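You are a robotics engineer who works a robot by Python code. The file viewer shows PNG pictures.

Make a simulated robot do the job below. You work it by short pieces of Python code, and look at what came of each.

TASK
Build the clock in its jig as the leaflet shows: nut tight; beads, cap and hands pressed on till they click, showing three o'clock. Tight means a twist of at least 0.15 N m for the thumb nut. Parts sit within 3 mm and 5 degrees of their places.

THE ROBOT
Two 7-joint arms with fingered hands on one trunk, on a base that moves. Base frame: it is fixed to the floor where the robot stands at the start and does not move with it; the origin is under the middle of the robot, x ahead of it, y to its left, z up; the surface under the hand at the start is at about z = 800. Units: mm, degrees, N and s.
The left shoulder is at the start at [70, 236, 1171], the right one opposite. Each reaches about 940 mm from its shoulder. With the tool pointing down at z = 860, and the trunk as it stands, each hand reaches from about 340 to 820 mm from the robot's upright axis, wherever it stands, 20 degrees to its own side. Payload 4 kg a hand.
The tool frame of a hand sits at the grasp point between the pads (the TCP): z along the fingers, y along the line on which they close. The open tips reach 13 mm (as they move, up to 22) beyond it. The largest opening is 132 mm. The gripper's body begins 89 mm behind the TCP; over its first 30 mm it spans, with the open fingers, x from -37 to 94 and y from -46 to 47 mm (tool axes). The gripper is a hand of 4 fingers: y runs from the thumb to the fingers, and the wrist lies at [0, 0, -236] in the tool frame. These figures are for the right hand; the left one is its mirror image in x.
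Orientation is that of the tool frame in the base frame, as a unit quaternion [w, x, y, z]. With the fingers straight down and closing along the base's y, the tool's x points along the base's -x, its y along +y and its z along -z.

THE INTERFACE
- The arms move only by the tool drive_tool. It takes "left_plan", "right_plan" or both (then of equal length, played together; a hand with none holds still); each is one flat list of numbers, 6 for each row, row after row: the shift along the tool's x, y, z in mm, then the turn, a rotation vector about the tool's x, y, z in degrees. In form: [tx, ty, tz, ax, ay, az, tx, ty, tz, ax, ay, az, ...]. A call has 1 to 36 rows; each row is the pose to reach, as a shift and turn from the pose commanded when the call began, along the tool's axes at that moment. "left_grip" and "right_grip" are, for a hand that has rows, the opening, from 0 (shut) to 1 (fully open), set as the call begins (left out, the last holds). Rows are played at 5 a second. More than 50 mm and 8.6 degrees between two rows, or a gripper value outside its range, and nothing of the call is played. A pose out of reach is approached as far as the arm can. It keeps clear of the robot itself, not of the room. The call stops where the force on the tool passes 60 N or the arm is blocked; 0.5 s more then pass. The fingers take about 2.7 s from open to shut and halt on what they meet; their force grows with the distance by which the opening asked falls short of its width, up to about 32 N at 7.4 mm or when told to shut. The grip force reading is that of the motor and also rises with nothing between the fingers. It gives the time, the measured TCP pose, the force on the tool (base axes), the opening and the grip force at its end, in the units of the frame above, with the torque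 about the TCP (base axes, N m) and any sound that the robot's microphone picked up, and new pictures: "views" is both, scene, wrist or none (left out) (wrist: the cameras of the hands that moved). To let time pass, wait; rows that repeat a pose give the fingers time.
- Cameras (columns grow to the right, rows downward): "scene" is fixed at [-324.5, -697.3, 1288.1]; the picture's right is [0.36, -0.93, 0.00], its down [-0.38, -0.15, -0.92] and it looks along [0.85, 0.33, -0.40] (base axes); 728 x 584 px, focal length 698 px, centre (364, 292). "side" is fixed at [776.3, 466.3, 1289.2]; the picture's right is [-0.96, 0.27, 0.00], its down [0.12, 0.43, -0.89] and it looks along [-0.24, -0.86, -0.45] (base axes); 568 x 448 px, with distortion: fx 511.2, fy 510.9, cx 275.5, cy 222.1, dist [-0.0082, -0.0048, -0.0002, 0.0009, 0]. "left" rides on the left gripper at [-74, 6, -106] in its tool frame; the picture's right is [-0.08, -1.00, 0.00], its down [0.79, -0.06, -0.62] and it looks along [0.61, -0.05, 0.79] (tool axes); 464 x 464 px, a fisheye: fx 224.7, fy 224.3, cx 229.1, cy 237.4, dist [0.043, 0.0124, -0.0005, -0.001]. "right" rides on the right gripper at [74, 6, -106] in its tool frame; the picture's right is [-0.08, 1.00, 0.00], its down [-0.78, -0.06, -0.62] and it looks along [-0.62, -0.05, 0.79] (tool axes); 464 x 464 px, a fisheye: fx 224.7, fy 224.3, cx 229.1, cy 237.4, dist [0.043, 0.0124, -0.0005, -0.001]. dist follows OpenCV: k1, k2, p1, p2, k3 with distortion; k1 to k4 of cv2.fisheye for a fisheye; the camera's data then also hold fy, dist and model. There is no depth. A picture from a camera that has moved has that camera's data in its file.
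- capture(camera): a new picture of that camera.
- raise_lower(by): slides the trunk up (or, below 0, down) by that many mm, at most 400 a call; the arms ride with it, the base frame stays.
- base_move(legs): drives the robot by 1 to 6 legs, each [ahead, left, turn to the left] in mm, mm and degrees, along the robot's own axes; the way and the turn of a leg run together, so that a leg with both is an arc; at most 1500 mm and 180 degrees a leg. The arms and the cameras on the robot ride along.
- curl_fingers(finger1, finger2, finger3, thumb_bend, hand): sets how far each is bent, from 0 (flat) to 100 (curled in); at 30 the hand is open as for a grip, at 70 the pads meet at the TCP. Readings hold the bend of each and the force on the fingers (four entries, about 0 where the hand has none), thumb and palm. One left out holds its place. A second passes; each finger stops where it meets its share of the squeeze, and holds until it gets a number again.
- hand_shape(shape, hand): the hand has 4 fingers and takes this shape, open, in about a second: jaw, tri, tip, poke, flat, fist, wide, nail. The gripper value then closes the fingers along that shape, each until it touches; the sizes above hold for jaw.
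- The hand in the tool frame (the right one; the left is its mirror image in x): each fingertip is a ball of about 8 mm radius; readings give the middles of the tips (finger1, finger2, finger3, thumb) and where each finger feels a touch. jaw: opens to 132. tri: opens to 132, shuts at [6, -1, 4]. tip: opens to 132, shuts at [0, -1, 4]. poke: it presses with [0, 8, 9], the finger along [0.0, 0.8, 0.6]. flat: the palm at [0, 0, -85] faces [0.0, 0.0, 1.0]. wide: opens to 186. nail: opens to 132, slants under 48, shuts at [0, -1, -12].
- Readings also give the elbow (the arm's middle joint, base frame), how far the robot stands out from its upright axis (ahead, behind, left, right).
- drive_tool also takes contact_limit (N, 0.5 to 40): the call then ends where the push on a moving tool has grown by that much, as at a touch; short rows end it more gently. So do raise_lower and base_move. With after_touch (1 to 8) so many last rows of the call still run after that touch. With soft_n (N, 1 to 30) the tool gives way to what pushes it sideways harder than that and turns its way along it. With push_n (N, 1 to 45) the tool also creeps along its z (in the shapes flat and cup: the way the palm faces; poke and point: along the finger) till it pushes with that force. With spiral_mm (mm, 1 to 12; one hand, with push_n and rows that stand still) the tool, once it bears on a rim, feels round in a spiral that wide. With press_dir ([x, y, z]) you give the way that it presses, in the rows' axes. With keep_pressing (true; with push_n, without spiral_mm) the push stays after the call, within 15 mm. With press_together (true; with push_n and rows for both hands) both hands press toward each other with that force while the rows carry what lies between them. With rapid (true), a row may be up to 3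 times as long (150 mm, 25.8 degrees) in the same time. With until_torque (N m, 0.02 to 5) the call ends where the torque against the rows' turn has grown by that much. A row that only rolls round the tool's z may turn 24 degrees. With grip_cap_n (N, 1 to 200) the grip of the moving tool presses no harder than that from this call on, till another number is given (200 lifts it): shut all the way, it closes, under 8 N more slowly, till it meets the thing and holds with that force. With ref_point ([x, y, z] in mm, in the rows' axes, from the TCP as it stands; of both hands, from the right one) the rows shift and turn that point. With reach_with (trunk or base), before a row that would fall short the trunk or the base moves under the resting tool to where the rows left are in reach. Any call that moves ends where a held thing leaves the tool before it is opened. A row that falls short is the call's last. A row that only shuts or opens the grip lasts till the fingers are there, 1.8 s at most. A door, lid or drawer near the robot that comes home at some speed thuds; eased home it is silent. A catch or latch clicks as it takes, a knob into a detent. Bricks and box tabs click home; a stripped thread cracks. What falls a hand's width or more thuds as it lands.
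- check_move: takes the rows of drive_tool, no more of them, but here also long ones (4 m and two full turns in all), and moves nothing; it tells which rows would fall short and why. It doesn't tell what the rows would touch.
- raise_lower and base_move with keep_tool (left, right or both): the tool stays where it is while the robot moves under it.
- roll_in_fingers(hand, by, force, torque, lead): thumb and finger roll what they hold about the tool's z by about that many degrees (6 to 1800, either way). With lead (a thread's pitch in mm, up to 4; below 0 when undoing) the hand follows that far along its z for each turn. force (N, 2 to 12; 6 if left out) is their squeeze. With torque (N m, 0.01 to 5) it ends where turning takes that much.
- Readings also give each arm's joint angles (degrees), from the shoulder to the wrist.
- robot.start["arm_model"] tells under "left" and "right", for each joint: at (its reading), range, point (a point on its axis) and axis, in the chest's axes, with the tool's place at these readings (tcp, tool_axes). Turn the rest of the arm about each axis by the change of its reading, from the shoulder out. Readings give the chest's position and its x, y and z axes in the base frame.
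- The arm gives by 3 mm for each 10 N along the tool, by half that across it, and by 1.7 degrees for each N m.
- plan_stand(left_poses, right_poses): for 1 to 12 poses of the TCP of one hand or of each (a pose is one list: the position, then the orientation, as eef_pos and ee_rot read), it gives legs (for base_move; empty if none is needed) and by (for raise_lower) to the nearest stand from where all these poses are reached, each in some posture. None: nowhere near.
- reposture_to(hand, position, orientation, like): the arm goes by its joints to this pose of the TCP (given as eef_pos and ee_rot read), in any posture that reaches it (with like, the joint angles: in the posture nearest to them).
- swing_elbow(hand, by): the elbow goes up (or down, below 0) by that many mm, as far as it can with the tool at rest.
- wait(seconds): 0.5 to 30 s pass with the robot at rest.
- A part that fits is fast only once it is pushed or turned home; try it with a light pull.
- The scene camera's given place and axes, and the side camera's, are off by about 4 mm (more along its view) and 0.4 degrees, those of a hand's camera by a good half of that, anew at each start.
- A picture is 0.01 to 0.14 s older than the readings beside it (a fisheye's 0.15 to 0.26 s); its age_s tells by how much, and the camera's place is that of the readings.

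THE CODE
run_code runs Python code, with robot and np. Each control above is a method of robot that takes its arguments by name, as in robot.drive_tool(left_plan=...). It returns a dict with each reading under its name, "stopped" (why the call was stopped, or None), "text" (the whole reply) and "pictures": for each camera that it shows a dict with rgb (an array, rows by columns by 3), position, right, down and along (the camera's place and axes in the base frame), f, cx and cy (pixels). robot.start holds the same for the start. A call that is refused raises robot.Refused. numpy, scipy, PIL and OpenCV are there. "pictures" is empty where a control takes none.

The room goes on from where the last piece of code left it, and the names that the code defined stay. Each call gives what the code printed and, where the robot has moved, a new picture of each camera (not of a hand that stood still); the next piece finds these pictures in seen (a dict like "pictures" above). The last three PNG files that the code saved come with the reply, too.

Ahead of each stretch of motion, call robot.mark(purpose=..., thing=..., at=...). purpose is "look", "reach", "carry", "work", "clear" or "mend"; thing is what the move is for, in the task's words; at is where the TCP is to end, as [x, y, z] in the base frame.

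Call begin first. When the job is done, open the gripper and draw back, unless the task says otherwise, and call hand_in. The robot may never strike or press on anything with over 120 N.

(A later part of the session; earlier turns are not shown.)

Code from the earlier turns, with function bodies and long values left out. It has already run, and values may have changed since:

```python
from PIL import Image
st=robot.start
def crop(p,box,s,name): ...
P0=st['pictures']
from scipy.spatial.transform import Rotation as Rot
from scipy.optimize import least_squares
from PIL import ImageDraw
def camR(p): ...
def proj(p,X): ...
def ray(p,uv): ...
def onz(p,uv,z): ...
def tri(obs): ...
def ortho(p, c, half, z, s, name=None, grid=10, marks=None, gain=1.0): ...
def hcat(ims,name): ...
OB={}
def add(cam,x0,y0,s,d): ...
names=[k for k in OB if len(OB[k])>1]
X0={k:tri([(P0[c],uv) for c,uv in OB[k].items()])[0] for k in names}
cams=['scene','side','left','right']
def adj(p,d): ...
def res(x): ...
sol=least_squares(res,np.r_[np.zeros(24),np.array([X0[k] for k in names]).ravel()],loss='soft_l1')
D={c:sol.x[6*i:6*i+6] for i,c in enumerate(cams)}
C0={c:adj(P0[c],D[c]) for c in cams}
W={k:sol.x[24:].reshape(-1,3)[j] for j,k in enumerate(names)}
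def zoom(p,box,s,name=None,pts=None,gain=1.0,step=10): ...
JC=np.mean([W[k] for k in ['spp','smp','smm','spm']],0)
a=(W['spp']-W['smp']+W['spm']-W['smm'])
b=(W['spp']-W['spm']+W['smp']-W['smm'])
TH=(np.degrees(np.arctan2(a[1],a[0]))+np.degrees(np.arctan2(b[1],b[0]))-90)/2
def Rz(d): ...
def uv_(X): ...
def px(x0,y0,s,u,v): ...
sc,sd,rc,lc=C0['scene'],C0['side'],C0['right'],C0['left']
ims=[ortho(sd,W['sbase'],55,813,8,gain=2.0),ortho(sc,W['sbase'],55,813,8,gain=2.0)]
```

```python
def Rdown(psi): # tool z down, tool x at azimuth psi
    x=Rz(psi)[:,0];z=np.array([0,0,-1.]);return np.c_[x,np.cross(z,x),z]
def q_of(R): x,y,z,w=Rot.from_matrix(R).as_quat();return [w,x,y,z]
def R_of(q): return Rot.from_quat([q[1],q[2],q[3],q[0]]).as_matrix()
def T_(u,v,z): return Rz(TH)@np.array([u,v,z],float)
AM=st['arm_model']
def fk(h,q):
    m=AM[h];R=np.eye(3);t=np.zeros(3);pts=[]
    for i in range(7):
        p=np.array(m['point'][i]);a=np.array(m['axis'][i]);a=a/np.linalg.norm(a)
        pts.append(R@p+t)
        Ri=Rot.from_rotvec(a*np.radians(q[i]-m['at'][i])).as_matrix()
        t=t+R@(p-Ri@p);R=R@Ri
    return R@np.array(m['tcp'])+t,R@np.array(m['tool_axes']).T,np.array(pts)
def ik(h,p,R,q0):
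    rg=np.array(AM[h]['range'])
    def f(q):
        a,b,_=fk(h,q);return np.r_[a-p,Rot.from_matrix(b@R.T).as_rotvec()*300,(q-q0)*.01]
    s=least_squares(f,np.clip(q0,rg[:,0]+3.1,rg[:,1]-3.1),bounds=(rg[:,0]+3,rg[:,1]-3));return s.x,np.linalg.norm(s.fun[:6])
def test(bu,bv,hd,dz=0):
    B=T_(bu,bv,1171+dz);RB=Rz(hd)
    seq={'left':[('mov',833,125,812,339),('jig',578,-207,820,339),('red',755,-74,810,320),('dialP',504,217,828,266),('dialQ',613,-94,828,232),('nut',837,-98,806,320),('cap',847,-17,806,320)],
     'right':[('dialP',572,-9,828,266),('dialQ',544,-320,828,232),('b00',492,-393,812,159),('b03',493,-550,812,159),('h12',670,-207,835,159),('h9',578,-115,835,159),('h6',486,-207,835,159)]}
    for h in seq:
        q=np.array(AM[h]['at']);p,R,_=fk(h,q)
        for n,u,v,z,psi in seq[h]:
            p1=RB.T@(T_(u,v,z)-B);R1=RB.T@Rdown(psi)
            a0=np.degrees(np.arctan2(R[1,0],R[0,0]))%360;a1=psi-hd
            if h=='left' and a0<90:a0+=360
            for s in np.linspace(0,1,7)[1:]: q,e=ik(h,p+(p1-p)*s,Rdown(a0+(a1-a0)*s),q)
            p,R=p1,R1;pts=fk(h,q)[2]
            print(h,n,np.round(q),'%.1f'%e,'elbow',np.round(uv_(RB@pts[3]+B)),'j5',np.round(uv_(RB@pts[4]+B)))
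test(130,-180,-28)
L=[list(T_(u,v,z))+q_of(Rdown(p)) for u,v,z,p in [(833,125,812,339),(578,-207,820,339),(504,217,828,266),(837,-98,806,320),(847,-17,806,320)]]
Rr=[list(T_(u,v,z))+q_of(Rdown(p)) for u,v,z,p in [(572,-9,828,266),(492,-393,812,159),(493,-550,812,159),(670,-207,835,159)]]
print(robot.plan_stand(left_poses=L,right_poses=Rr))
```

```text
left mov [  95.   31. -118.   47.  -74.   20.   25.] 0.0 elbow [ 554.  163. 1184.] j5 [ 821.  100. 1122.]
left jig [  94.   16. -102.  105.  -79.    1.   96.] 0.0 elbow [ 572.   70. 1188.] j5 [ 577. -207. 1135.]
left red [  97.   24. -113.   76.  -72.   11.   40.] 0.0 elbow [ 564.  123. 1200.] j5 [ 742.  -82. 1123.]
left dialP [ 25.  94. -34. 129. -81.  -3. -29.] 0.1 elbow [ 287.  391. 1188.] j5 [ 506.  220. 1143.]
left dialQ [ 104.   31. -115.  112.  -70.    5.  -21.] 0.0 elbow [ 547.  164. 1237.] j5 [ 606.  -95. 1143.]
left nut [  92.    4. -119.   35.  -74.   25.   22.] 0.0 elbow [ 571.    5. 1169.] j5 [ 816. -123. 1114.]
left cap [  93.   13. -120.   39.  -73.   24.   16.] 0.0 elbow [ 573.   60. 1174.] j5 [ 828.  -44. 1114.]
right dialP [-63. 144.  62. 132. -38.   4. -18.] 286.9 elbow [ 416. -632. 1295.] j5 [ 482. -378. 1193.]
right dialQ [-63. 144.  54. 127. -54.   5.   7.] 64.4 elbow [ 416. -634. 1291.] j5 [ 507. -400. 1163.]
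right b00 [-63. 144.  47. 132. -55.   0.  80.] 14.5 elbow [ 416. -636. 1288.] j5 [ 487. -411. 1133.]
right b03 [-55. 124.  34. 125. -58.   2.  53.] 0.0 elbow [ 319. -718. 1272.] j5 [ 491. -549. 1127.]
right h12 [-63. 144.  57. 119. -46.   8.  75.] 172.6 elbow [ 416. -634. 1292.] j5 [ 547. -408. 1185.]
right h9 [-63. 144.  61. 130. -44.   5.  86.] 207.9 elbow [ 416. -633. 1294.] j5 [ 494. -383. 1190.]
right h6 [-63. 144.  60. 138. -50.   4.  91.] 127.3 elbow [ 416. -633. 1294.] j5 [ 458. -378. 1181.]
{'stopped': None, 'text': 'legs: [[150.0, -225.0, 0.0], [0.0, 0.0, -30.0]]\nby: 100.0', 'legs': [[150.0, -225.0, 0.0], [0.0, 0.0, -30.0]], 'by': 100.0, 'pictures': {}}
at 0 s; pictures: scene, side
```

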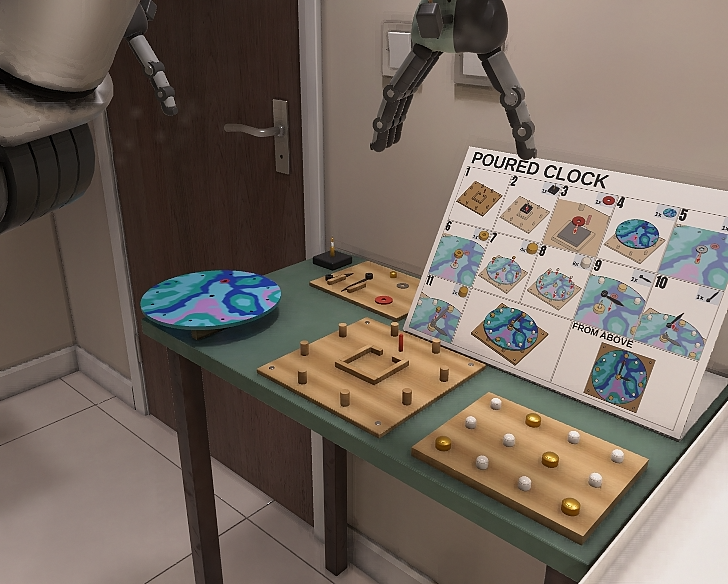

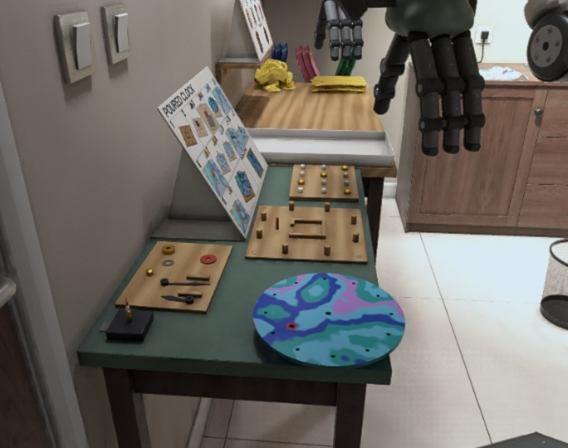

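```python
def ikm(h,p,R,q0):
    rg=np.array(AM[h]['range']);mid=rg.mean(1);hw=(rg[:,1]-rg[:,0])/2
    def f(q):
        a,b,_=fk(h,q);m=np.minimum(q-rg[:,0],rg[:,1]-q)
        return np.r_[a-p,Rot.from_matrix(b@R.T).as_rotvec()*300,np.maximum(0,35-m)**2*.002]
    s=least_squares(f,np.clip(q0,rg[:,0]+.1,rg[:,1]-.1),bounds=(rg[:,0],rg[:,1]),max_nfev=40);q=s.x
    return q,np.linalg.norm(s.fun[:6]),np.minimum(q-rg[:,0],rg[:,1]-q).min()
seq={'left':[('mov',833,125,812,339),('jig',578,-207,820,339),('jigup',578,-207,900,339),('dialP',504,217,828,266),('dialPup',504,217,890,266),('nut',837,-98,806,320),('cap',847,-17,806,320)],
     'right':[('dialP',572,-9,828,266),('dialPup',572,-9,890,266),('dialQ',544,-320,828,232),('b00',492,-393,812,159),('b00up',492,-393,870,159),('b03',493,-550,812,159),('h12',670,-207,835,159)]}
for bu,bv,hd,dz in [(130,-180,-28,0),(130,-180,-28,80),(160,-180,-28,80),(160,-180,-28,140),(190,-170,-28,100),(160,-200,-22,100),(221,-156,-30,100)]:
    B=T_(bu,bv,1171+dz);RB=Rz(hd);o=[]
    for h in seq:
        for n,u,v,z,psi in seq[h]:
            q,e,m=ikm(h,RB.T@(T_(u,v,z)-B),RB.T@Rdown(psi),np.array([90,30,-105,90,-65,10,0]) if h=='left' else np.array([90,30,105,90,-65,-10,0]))
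            o.append('%s %d%s'%(n,m,'!' if e>2 else ''))
    print(bu,bv,hd,dz,o)
```

```text
130 -180 -28 0 ['mov 16', 'jig 25', 'jigup 26', 'dialP 13', 'dialPup 0!', 'nut 17', 'cap 17', 'dialP 0!', 'dialPup 0!', 'dialQ 0!', 'b00 0!', 'b00up 0!', 'b03 2', 'h12 0!']
130 -180 -28 80 ['mov 20', 'jig 25', 'jigup 25', 'dialP 13', 'dialPup 15', 'nut 16', 'cap 19', 'dialP 0!', 'dialPup 0!', 'dialQ 0!', 'b00 0!', 'b00up 0!', 'b03 2', 'h12 0!']
160 -180 -28 80 ['mov 21', 'jig 25', 'jigup 26', 'dialP 16', 'dialPup 10', 'nut 21', 'cap 21', 'dialP 0!', 'dialPup 0!', 'dialQ 0!', 'b00 0!', 'b00up 0!', 'b03 3', 'h12 0!']
160 -180 -28 140 ['mov 25', 'jig 25', 'jigup 25', 'dialP 22', 'dialPup 15', 'nut 22', 'cap 23', 'dialP 0!', 'dialPup 0!', 'dialQ 0!', 'b00 0!', 'b00up 0!', 'b03 3', 'h12 0!']
190 -170 -28 100 ['mov 23', 'jig 25', 'jigup 26', 'dialP 12', 'dialPup 6', 'nut 23', 'cap 23', 'dialP 0!', 'dialPup 0!', 'dialQ 0!', 'b00 0!', 'b00up 0!', 'b03 5', 'h12 0!']
160 -200 -22 100 ['mov 21', 'jig 25', 'jigup 26', 'dialP 17', 'dialPup 6', 'nut 18', 'cap 20', 'dialP 0!', 'dialPup 0!', 'dialQ 0!', 'b00 0!', 'b00up 0!', 'b03 6', 'h12 0!']
221 -156 -30 100 ['mov 23', 'jig 25', 'jigup 24', 'dialP 7', 'dialPup 0', 'nut 24', 'cap 24', 'dialP 0!', 'dialPup 0!', 'dialQ 0!', 'b00 0!', 'b00up 0!', 'b03 6', 'h12 0!']
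at 0 s; pictures: none, as the robot has not moved
```

```python
for bu,bv,hd,dz in [(130,-180,-28,140),(160,-180,-28,140),(150,-170,-28,140),(160,-180,-28,190),(150,-160,-30,160)]:
    B=T_(bu,bv,1171+dz);RB=Rz(hd);o=[]
    for h in seq:
        for n,u,v,z,psi in seq[h]:
            q,e,m=ikm(h,RB.T@(T_(u,v,z)-B),RB.T@Rdown(psi),np.array([90,30,-105,90,-65,10,0]))
            o.append('%s %d%s'%(n,m,'!' if e>2 else ''))
            if dz==160: print(h,n,np.round(q),np.round(uv_(RB@fk(h,q)[2][3]+B)))
    print(bu,bv,hd,dz,o)
```

```text
130 -180 -28 140 ['mov 21', 'jig 25', 'jigup 25', 'dialP 25', 'dialPup 13', 'nut 0', 'cap 3', 'dialP 0!', 'dialPup 0!', 'dialQ 24', 'b00 24', 'b00up 21', 'b03 25', 'h12 18']
160 -180 -28 140 ['mov 25', 'jig 25', 'jigup 25', 'dialP 22', 'dialPup 15', 'nut 22', 'cap 23', 'dialP 0!', 'dialPup 0!', 'dialQ 24', 'b00 23', 'b00up 16', 'b03 25', 'h12 21']
150 -170 -28 140 ['mov 24', 'jig 25', 'jigup 25', 'dialP 23', 'dialPup 14', 'nut 17', 'cap 22', 'dialP 0!', 'dialPup 0', 'dialQ 24', 'b00 24', 'b00up 18', 'b03 25', 'h12 22']
160 -180 -28 190 ['mov 27', 'jig 25', 'jigup 25', 'dialP 29', 'dialPup 21', 'nut 9', 'cap 17', 'dialP 0!', 'dialPup 0!', 'dialQ 25', 'b00 26', 'b00up 23', 'b03 30', 'h12 20']
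left mov [  79.   29. -119.   43.  -58.   17.   31.] [ 579.  162. 1256.]
left jig [  84.    8. -121.   94.  -59.   -8.   95.] [ 596.   32. 1282.]
left jigup [  97.    8. -122.  104.  -59.    0.  103.] [ 599.   33. 1361.]
left dialP [  73.   86. -114.  120.  -54.  -20.  -36.] [ 354.  397. 1302.]
left dialPup [ 13.  92. -43. 127. -65. -16. -31.] [ 331.  404. 1325.]
left nut [  76.   -1. -130.   23.  -58.   29.   28.] [ 575.  -18. 1227.]
left cap [  76.    9. -123.   28.  -60.   23.   19.] [ 587.   43. 1234.]
right dialP [ 58. -23. -85.  51. -83. -33. -46.] [ 465. -279. 1173.]
right dialPup [ 72. -23. -94.  60. -84. -16. -33.] [ 494. -283. 1236.]
right dialQ [  85.   22. -121.  106.  -59.  -13.   -0.] [ 490. -554. 1289.]
right b00 [  80.   37. -121.  114.  -59.  -21.   64.] [ 434. -631. 1268.]
right b00up [  91.   38. -123.  122.  -61.  -16.   71.] [ 439. -634. 1320.]
right b03 [  79.   60. -117.  109.  -56.  -16.   36.] [ 325. -714. 1282.]
right h12 [  84.   -3. -119.   69.  -61.    5.   66.] [ 525. -410. 1284.]
150 -160 -30 160 ['mov 25', 'jig 25', 'jigup 25', 'dialP 24', 'dialPup 16', 'nut 16', 'cap 24', 'dialP 0!', 'dialPup 0!', 'dialQ 25', 'b00 25', 'b00up 22', 'b03 27', 'h12 20']
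at 0 s; pictures: none, as the robot has not moved
```

```python
seq={'left':[('mov',833,125,812,339),('jig',578,-207,820,339),('jigup',578,-207,900,339),('dialP',504,217,828,266),('dialPup',504,217,890,266),('nut',837,-98,806,320)],
     'right':[('dialP',572,-9,828,266),('dialPup',572,-9,890,266),('b00up',492,-393,870,159),('b23',604,-550,812,159),('h12',670,-207,835,159)]}
out=[]
for bu,bv,hd,dz in [(bu,bv,hd,dz) for bu in (150,180,210) for bv in (-40,-80,-120) for hd in (-15,-22,-29) for dz in (140,)]:
    B=T_(bu,bv,1171+dz);RB=Rz(hd);o=[];mm=[]
    for h in seq:
        for n,u,v,z,psi in seq[h]:
            q,e,m=ikm(h,RB.T@(T_(u,v,z)-B),RB.T@Rdown(psi),np.array([90,30,-105,90,-65,10,0]))
            o.append('%s %d%s'%(n,m,'!' if e>2 else ''));mm.append(m-e)
    out.append((min(mm),bu,bv,hd,dz,o))
for o in sorted(out,key=lambda x:-x[0])[:10]:print(o)
```

```text
(np.float64(5.412829038234415), 210, -120, -22, 140, ['mov 25', 'jig 15', 'jigup 15', 'dialP 14', 'dialPup 6', 'nut 15', 'dialP 11', 'dialPup 11', 'b00up 5', 'b23 26', 'h12 25'])
(np.float64(5.045914108515777), 180, -120, -29, 140, ['mov 25', 'jig 23', 'jigup 23', 'dialP 15', 'dialPup 7', 'nut 22', 'dialP 5', 'dialPup 5', 'b00up 14', 'b23 26', 'h12 25'])
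(np.float64(4.975331958257385), 180, -80, -29, 140, ['mov 25', 'jig 17', 'jigup 17', 'dialP 13', 'dialPup 5', 'nut 14', 'dialP 10', 'dialPup 10', 'b00up 15', 'b23 26', 'h12 23'])
(np.float64(4.208008764821551), 210, -80, -22, 140, ['mov 25', 'jig 10', 'jigup 10', 'dialP 12', 'dialPup 4', 'nut 6', 'dialP 16', 'dialPup 16', 'b00up 7', 'b23 27', 'h12 24'])
(np.float64(4.000731207146344), 150, -120, -29, 140, ['mov 24', 'jig 23', 'jigup 24', 'dialP 19', 'dialPup 12', 'nut 4', 'dialP 4', 'dialPup 4', 'b00up 19', 'b23 26', 'h12 21'])
(np.float64(3.0504916846035006), 210, -120, -29, 140, ['mov 25', 'jig 22', 'jigup 22', 'dialP 11', 'dialPup 3', 'nut 24', 'dialP 5', 'dialPup 5', 'b00up 9', 'b23 26', 'h12 25'])
(np.float64(0.5768115809227976), 210, -80, -29, 140, ['mov 25', 'jig 16', 'jigup 17', 'dialP 9', 'dialPup 0', 'nut 22', 'dialP 10', 'dialPup 10', 'b00up 10', 'b23 26', 'h12 25'])
(np.float64(0.0025036719802493668), 180, -120, -22, 140, ['mov 24', 'jig 16', 'jigup 16', 'dialP 18', 'dialPup 11', 'nut 0', 'dialP 11', 'dialPup 12', 'b00up 9', 'b23 26', 'h12 23'])
(np.float64(-1.3873338964154898), 180, -40, -29, 140, ['mov 25', 'jig 12', 'jigup 12', 'dialP 11', 'dialPup 3', 'nut 0', 'dialP 16', 'dialPup 16', 'b00up 17', 'b23 26', 'h12 23'])
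(np.float64(-2.7018495436665004), 210, -120, -15, 140, ['mov 24', 'jig 9', 'jigup 9', 'dialP 17', 'dialPup 10', 'nut 0!', 'dialP 17', 'dialPup 17', 'b00up 1', 'b23 28', 'h12 24'])
at 0 s; pictures: none, as the robot has not moved
```

```python
LAST={}
def rep(r,h=None,full=False):
    global LAST
    LAST=r
    if full: print(r['text']);return r
    extra=[l for l in r['text'].split('\n') if not any(l.startswith(p) for p in ('left_','right_','t:','trunk','robot x','stands','chest'))]
    print('t',r.get('t'),'stopped',r['stopped'],extra)
    for k in ([h] if h else ['left','right']):
        R=R_of(r[k+'_ee_rot'])
        print(' ',k,np.array(r[k+'_eef_pos']),'psi %.1f'%(np.degrees(np.arctan2(R[1,0],R[0,0]))%360),'z',R[:,2].round(3).tolist(),'F',r[k+'_ft_force'],'M',r[k+'_moment'],'w',r[k+'_grip_width'],'gf',r[k+'_grasp_force'],'ff',r[k+'_finger forces'])
    return r
robot.mark(purpose='reach',thing='clock movement',at=[821,-185,816])
r=rep(robot.raise_lower(by=150,keep_tool='left'),full=True)
th=np.radians(-27);d=T_(185,-100,0)[:2]
Vm=np.sin(th)/th*np.eye(2)+(1-np.cos(th))/th*np.array([[0,-1],[1,0]])
leg=np.linalg.solve(Vm,d);print(leg)
r=rep(robot.base_move(legs=[[float(leg[0]),float(leg[1]),-27.0]]),full=True)
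```

```text
t: 2.8
left_eef_pos: [484.6, -17.4, 1138.4]
left_ee_rot: [-0.001, 0.0, 1.0, 0.002]
left_ft_force: [0.3, 0.0, 0.2]
left_moment: [0.0, 0.01, 0.01]
left_grip_width: 131.7
left_grasp_force: 0.1
left_shape: jaw
left_bend: [30.0, 30.0, 30.0, 30.0]
left_finger forces: [0.1, 0.1, 0.1, 0.0, 0.0, 0.0]
left_fingertips: [[-23.1, 73.6, 4.7], [0.0, 74.2, 4.6], [22.6, 74.0, 5.0], [-0.1, -75.9, 3.6]]
left_joint angles: [122.5, 7.3, -108.0, 97.1, -72.4, 30.3, -90.7]
left_elbow: [369.0, 250.1, 1501.2]
right_eef_pos: [380.8, -520.6, 1292.5]
right_ee_rot: [-0.001, 0.0, 1.0, 0.001]
right_ft_force: [-0.1, 0.1, 0.0]
right_moment: [0.01, -0.02, 0.01]
right_grip_width: 131.8
right_grasp_force: 0.0
right_shape: jaw
right_bend: [30.0, 30.0, 30.0, 30.0]
right_finger forces: [0.1, 0.0, 0.0, 0.0, 0.1, 0.1]
right_fingertips: [[22.8, 73.9, 5.4], [-0.1, 74.3, 5.1], [-23.1, 74.3, 4.9], [-0.3, -74.7, 3.6]]
right_joint angles: [4.0, 142.6, -6.0, 101.0, -76.5, 51.2, 12.6]
right_elbow: [80.7, -447.7, 1594.2]
trunk travel left (down, up): [-800.0, 140.0]
robot x, y, heading: [-0.8, 0.2, -0.1]
stands out: [585.0, 288.0, 311.0, 607.0]
chest position: [2.9, -3.2, 1320.7]
chest axes: [[1.0, 0.0, -0.0028], [0.0, 1.0, 0.0017], [0.0028, -0.0017, 1.0]]
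[ 171.61 -124.9 ]
t: 5.2
left_eef_pos: [556.9, -396.1, 1138.3]
left_ee_rot: [0.0, 0.236, 0.972, 0.002]
left_ft_force: [-0.3, -1.0, 0.2]
left_moment: [0.01, 0.01, 0.0]
left_grip_width: 131.7
left_grasp_force: 0.1
left_shape: jaw
left_bend: [30.0, 30.0, 30.0, 30.0]
left_finger forces: [0.0, 0.0, 0.1, 0.0, 0.1, 0.0]
left_fingertips: [[-23.1, 73.6, 4.7], [0.0, 74.2, 4.6], [22.6, 74.0, 5.0], [-0.1, -75.9, 3.6]]
left_joint angles: [122.7, 7.5, -108.0, 97.2, -72.5, 30.4, -90.7]
left_elbow: [573.5, -103.9, 1501.4]
right_eef_pos: [233.7, -795.2, 1291.4]
right_ee_rot: [-0.001, 0.235, 0.972, 0.001]
right_ft_force: [0.4, -0.7, -0.1]
right_moment: [0.02, 0.01, 0.01]
right_grip_width: 131.8
right_grasp_force: 0.1
right_shape: jaw
right_bend: [30.0, 30.0, 30.0, 30.0]
right_finger forces: [0.0, 0.0, 0.1, 0.1, 0.1, 0.0]
right_fingertips: [[22.8, 73.9, 5.4], [-0.1, 74.3, 5.1], [-23.1, 74.3, 4.9], [-0.3, -74.7, 3.6]]
right_joint angles: [4.0, 142.7, -6.0, 100.9, -76.6, 51.3, 12.5]
right_elbow: [-0.6, -593.8, 1598.5]
trunk travel left (down, up): [-801.0, 139.0]
robot x, y, heading: [133.5, -159.1, -27.0]
stands out: [586.0, 288.0, 310.0, 608.0]
chest position: [134.9, -163.6, 1320.9]
chest axes: [[0.8892, -0.4575, -0.0035], [0.4575, 0.8892, 0.0025], [0.002, -0.0038, 1.0]]
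at 5 s; pictures: scene, right, left, side
```

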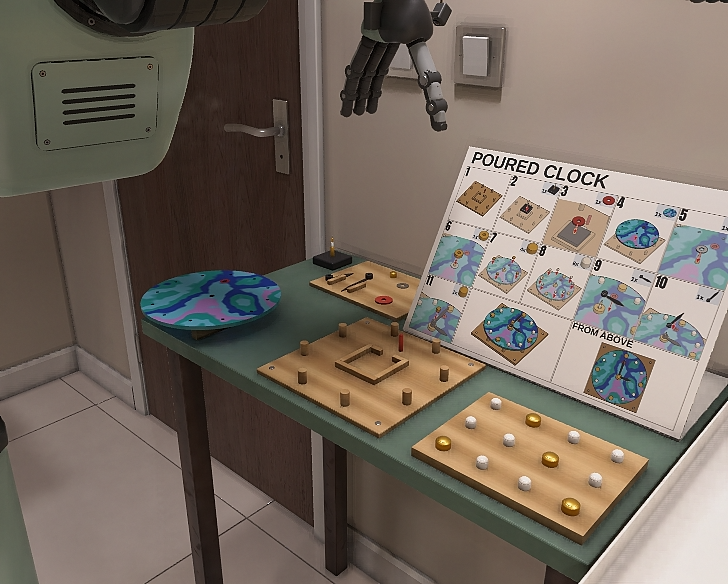

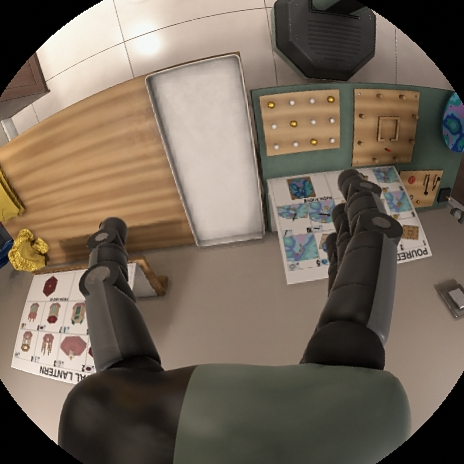

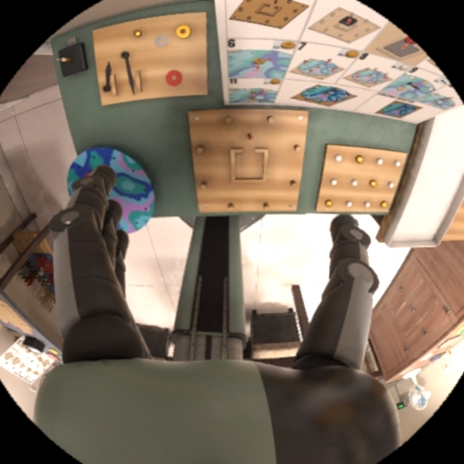

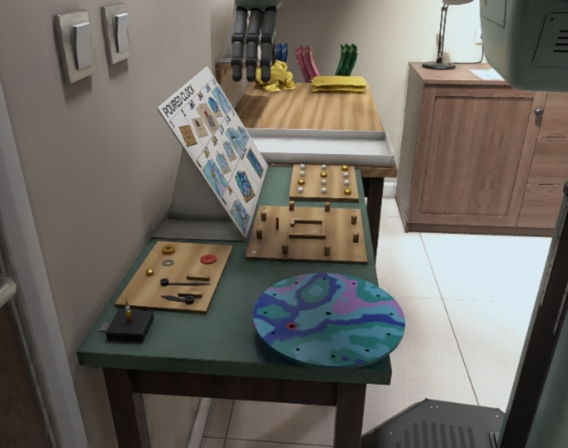

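```python
PICS=[]
def keep(h,tag):
    p=seen[h];PICS.append(dict(h=h,p=p,tag=tag,r=LAST));return adj(p,D[h])
lc=keep('left','start2');rc=keep('right','start2')
allp=np.array(list(W.values()))
zoom(lc,(45,0,225,130),8,'a.png',pts=allp)
zoom(lc,(180,100,410,225),6,'b.png',pts=allp)
zoom(lc,(215,0,440,125),7,'c.png')
```

```text
at 5 s; pictures: a.png, b.png, c.png
```

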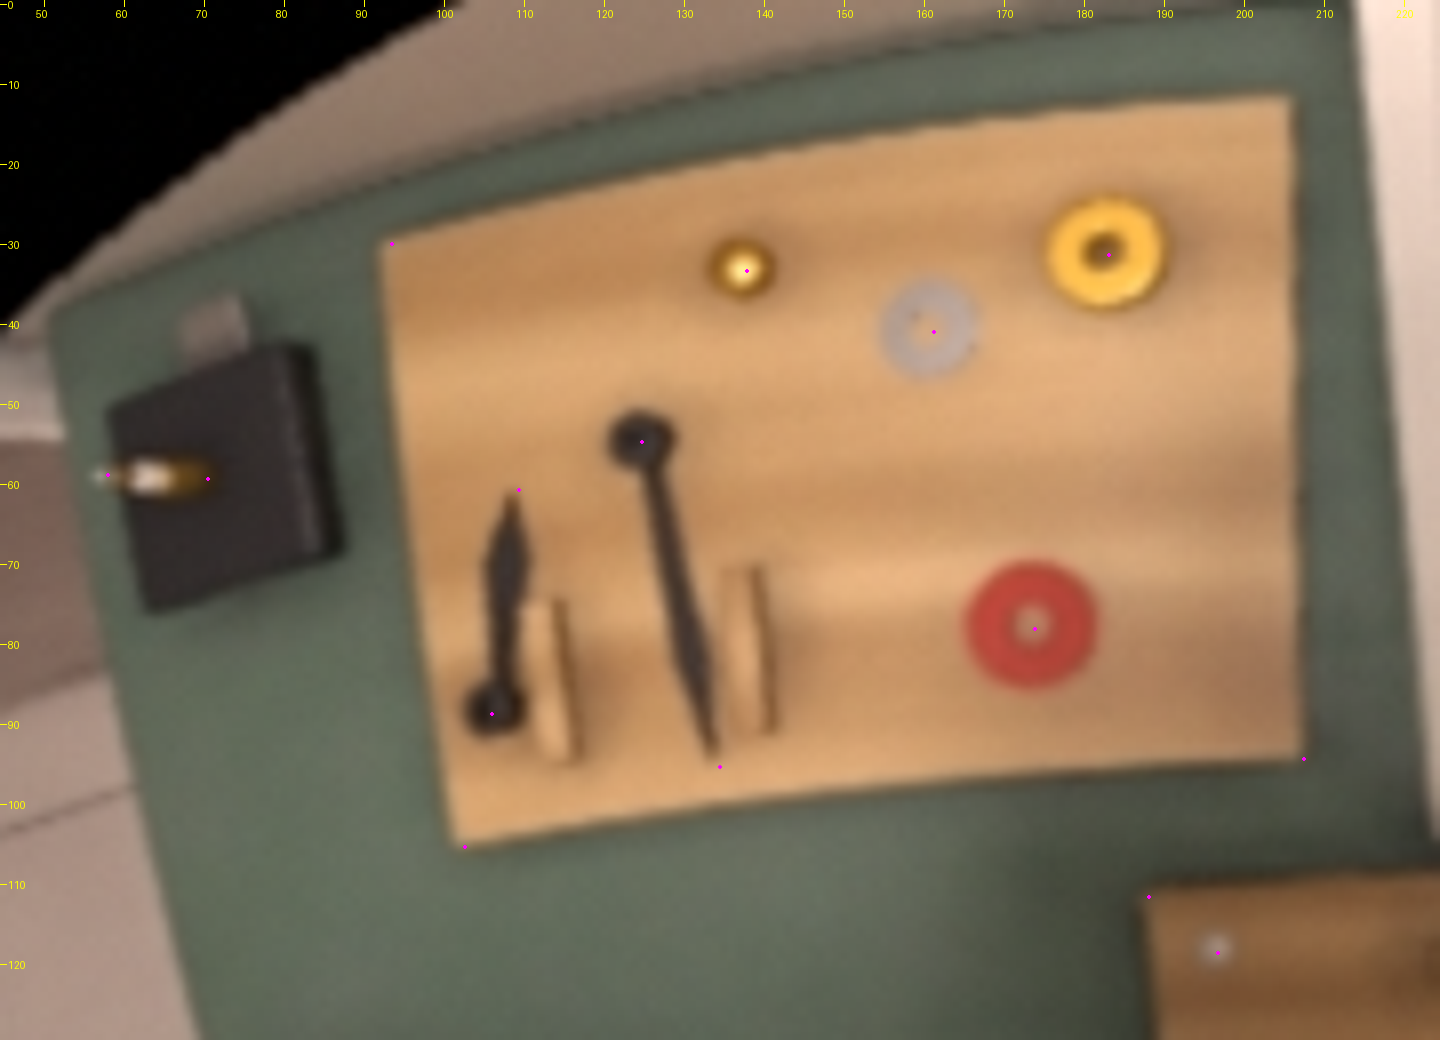

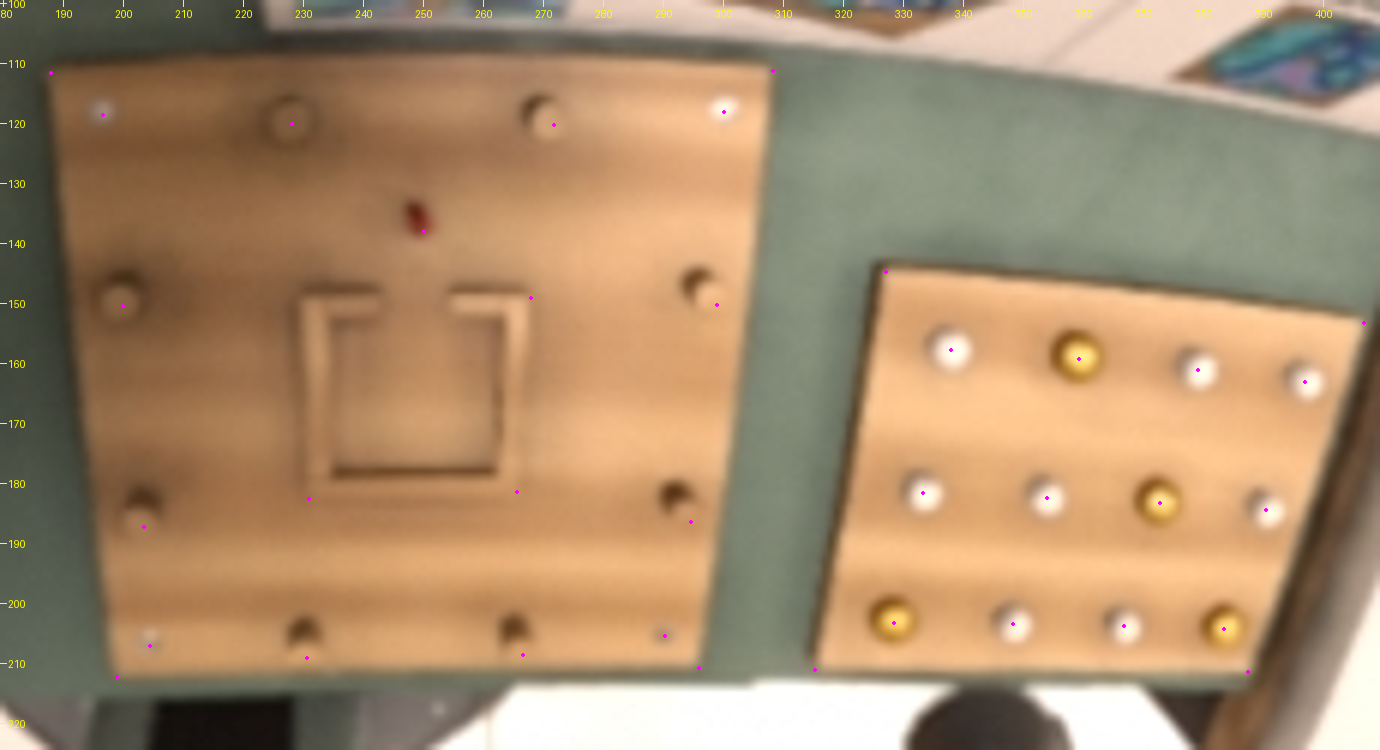

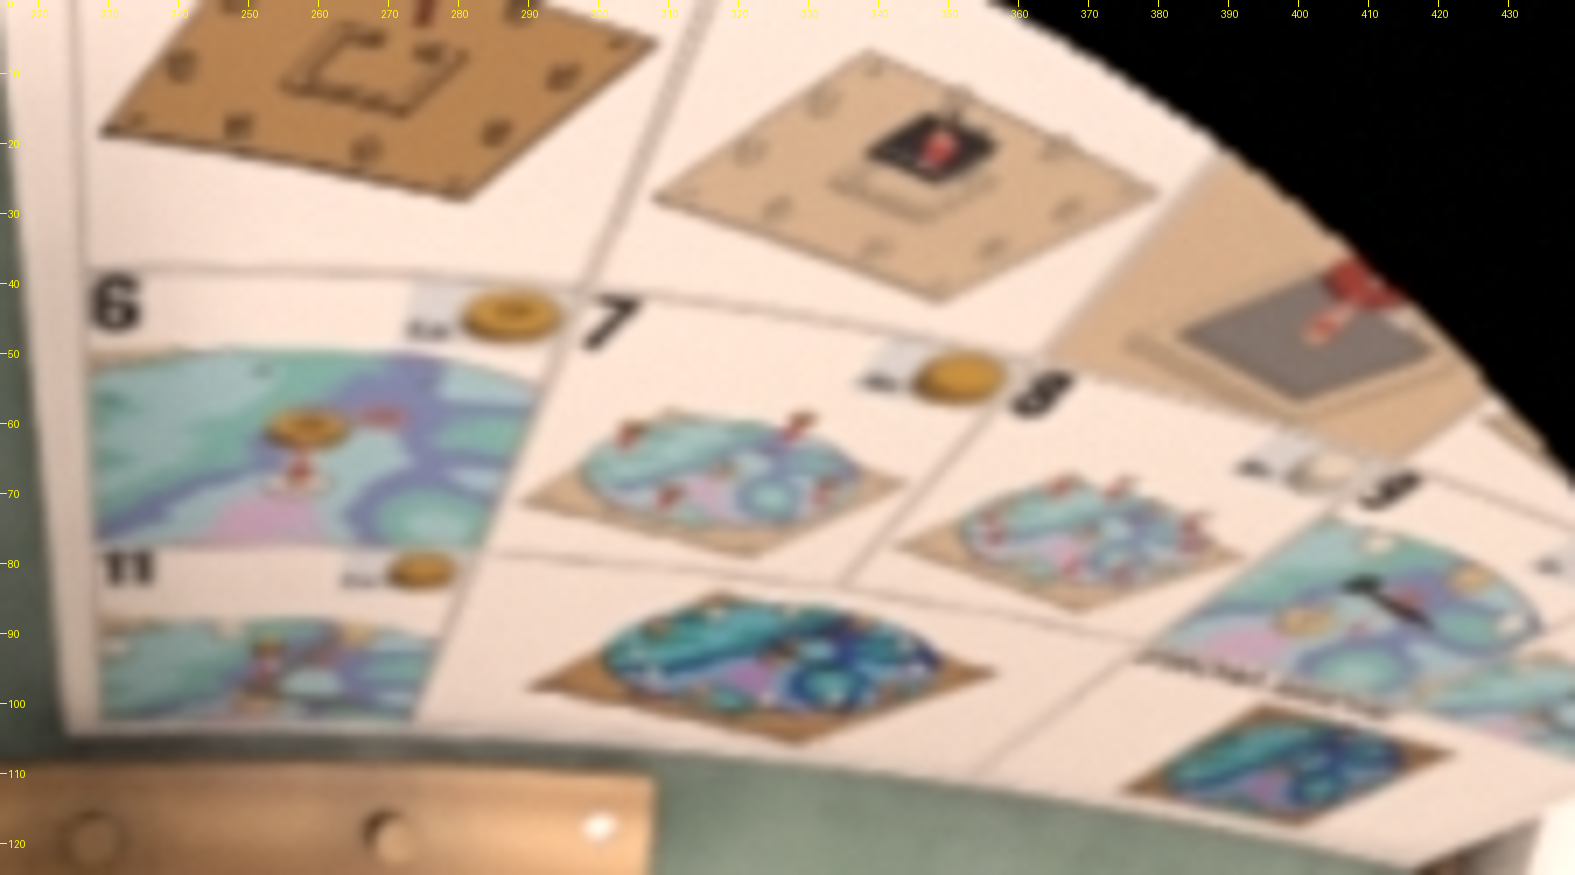

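```python
def pose(h): return np.array(LAST[h+'_eef_pos'],float),R_of(LAST[h+'_ee_rot'])
def psi_of(R): return np.degrees(np.arctan2(R[1,0],R[0,0]))%360
def smooth(pts,rad=40):
    pts=[np.array(p,float) for p in pts];o=[pts[0]]
    for i in range(1,len(pts)-1):
        a,b,c=pts[i-1],pts[i],pts[i+1];la,lc_=np.linalg.norm(a-b),np.linalg.norm(c-b)
        ra=min(rad,la*(.5 if i>1 else .6));rc_=min(rad,lc_*(.5 if i<len(pts)-2 else .6))
        A=b+(a-b)/la*ra;Cc=b+(c-b)/lc_*rc_
        for t in np.linspace(0,1,12):o.append((1-t)**2*A+2*t*(1-t)*b+t*t*Cc)
    o.append(pts[-1]);return np.array(o)
def path(p0,R0,p1,R1,via=(),v=40,w=7.5,turn=None,span=(0,1),rad=40,n=None):
    P=smooth([p0,*via,p1],rad);S=np.r_[0,np.cumsum(np.linalg.norm(np.diff(P,axis=0),axis=1)+1e-9)]
    if turn is None: turn=(psi_of(R1)-psi_of(R0)+180)%360-180
    else: turn=turn+((psi_of(R1)-psi_of(R0)-turn+180)%360-180)
    rest=Rot.from_matrix((Rz(turn)@R0).T@R1).as_rotvec()
    def at(s):
        f=np.clip((s-span[0])/(span[1]-span[0]),0,1)
        return np.array([np.interp(s*S[-1],S,P[:,k]) for k in range(3)]),Rz(turn*f)@R0@Rot.from_rotvec(rest*f).as_matrix()
    ss=np.linspace(0,1,201);ps=[at(s) for s in ss]
    cost=np.r_[0,np.cumsum([max(np.linalg.norm(b[0]-a[0])/v,np.degrees(Rot.from_matrix(a[1].T@b[1]).magnitude())/w)+1e-9 for a,b in zip(ps,ps[1:])])]
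    for N in ([n] if n else range(1,60)):
        st_=np.minimum(1,np.minimum((np.arange(N)+1)/2.5,(N-np.arange(N))/3.0))
        if n or st_.sum()>=cost[-1]:break
    return [at(np.interp(c,cost,ss)) for c in np.cumsum(st_)/st_.sum()*cost[-1]]
def rows(p0,R0,ps):
    o=[];prev=np.zeros(3)
    for p,R in ps:
        rv=np.degrees(Rot.from_matrix(R0.T@R).as_rotvec());m=np.linalg.norm(rv)
        if m>1e-6:
            alt=rv-rv/m*360
            if np.linalg.norm(alt-prev)<np.linalg.norm(rv-prev):rv=alt
        prev=rv;o+=[float(x) for x in np.r_[R0.T@(p-p0),rv]]
    return o
def mv(h,p1,R1=None,via=(),grip=None,check=False,hold=0,v=40,w=7.5,turn=None,span=(0,1),rad=40,n=None,**kw):
    p0,R0=pose(h)
    if R1 is None:R1=R0
    elif np.isscalar(R1):R1=Rdown(R1)
    ps=path(p0,R0,np.array(p1,float),R1,via,v,w,turn,span,rad,n);ps+=[ps[-1]]*hold
    a={h+'_plan':rows(p0,R0,ps)}
    if check:
        t=robot.check_move(**a)['text'];print(len(ps),'rows',t);return t
    if grip is not None:a[h+'_grip']=float(np.clip(grip/132,0,1))
    r=rep(robot.drive_tool(**a,**kw),h);print('   err',np.array(r[h+'_eef_pos'])-p1,'rows',len(ps),'q',r[h+'_joint angles']);return r
tgt=T_(815,125,885)
t=mv('left',tgt,340,via=[T_(690,60,990)],turn=188,span=(0,.85),rad=100,check=True,w=8.3)
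```

```text
27 rows every row is in reach
left fingertips at the last pose, as now bent (base frame): [[756.0, -238.0, 880.0], [778.0, -246.0, 880.0], [799.0, -253.0, 880.0], [829.0, -105.0, 881.0]]
at 5 s; pictures: scene, side
```

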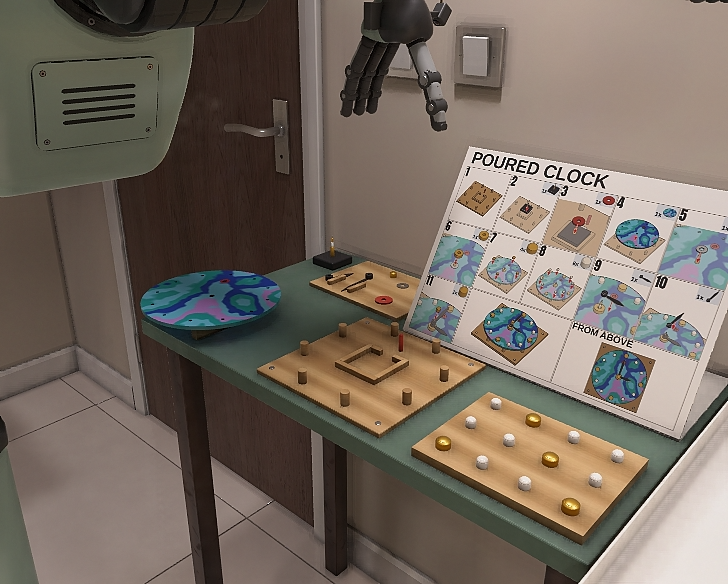

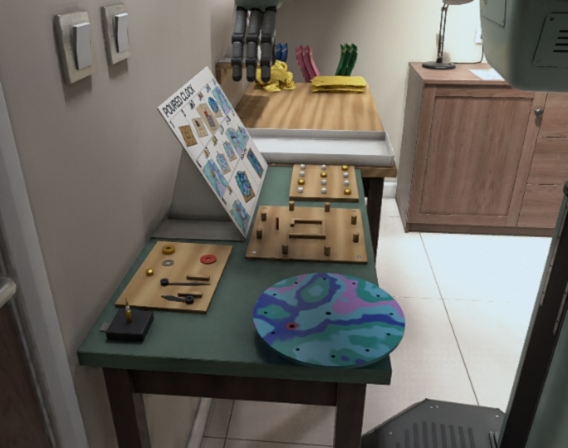

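```python
robot.mark(purpose='reach',thing='clock movement',at=[821,-185,816])
tgt=T_(805,125,880)
r=mv('left',tgt,340,via=[T_(690,60,990)],turn=188,span=(0,.85),rad=100,w=8.3,grip=74)
print(r['left_fingertips'],r['left_bend'])
```

```text
t 11.2 stopped None ["left joints allow a turn about the tool's z of: [230.0, -130.0]"]
  left [ 792.4 -174.5  878.6] psi 340.0 z [-0.002, -0.002, -1.0] F [-0.5, -0.1, -0.6] M [0.02, -0.02, 0.0] w 74.3 gf 0.0 ff [0.1, 0.1, 0.0, 0.1, 0.0, 0.1]
   err [-3.46 -0.56 -1.4 ] rows 27 q [91.1, 36.0, -117.5, 76.6, -63.8, 6.9, 49.3]
[[-22.8, 44.8, 4.4], [-0.2, 45.9, 4.8], [23.3, 44.6, 4.8], [0.1, -47.1, 4.6]] [48.0, 48.0, 48.0, 48.0]
at 11 s; pictures: scene, left, side
```

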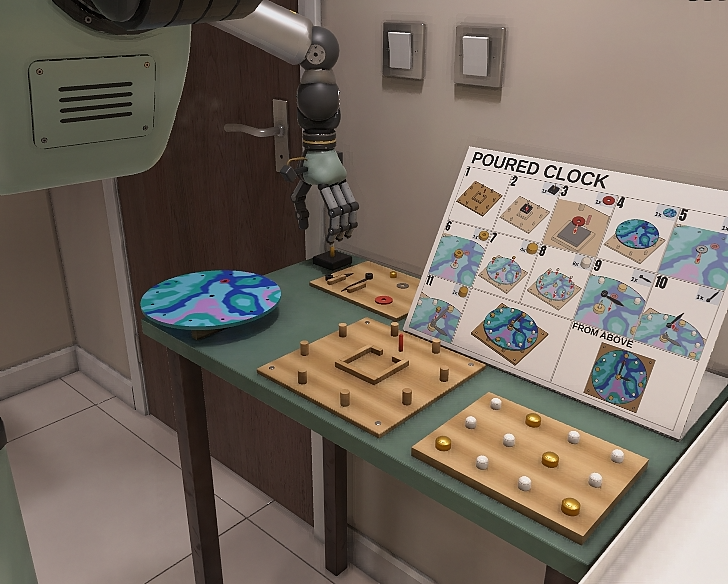

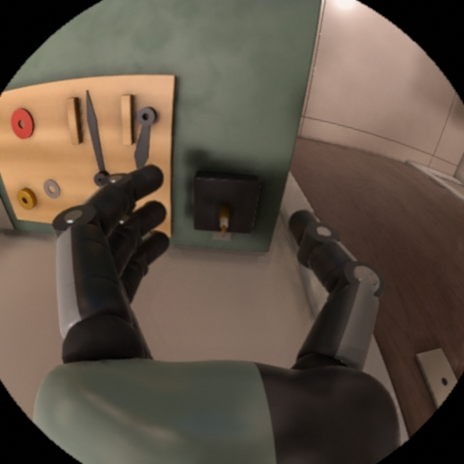

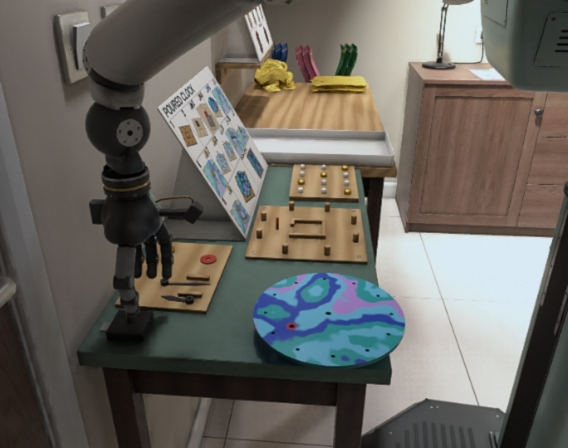

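```python
lc=keep('left','mov_pre');sd=adj(seen['side'],D['side']);sc=adj(seen['scene'],D['scene'])
p,R=pose('left')
zoom(lc,(180,160,280,250),12,'a.png',pts=allp,gain=2)
zoom(lc,(0,65,185,220),7,'b.png',pts=allp)
g=np.array([p+R@np.array([x,0,z]) for x in range(-100,101,20) for z in range(-380,1,20)])
hcat([zoom(sd,(70,10,220,340),4,pts=g,gain=1.6),zoom(sc,(270,10,380,260),5,gain=1.6)],'c.png')
```

```text
at 11 s; pictures: a.png, b.png, c.png
```

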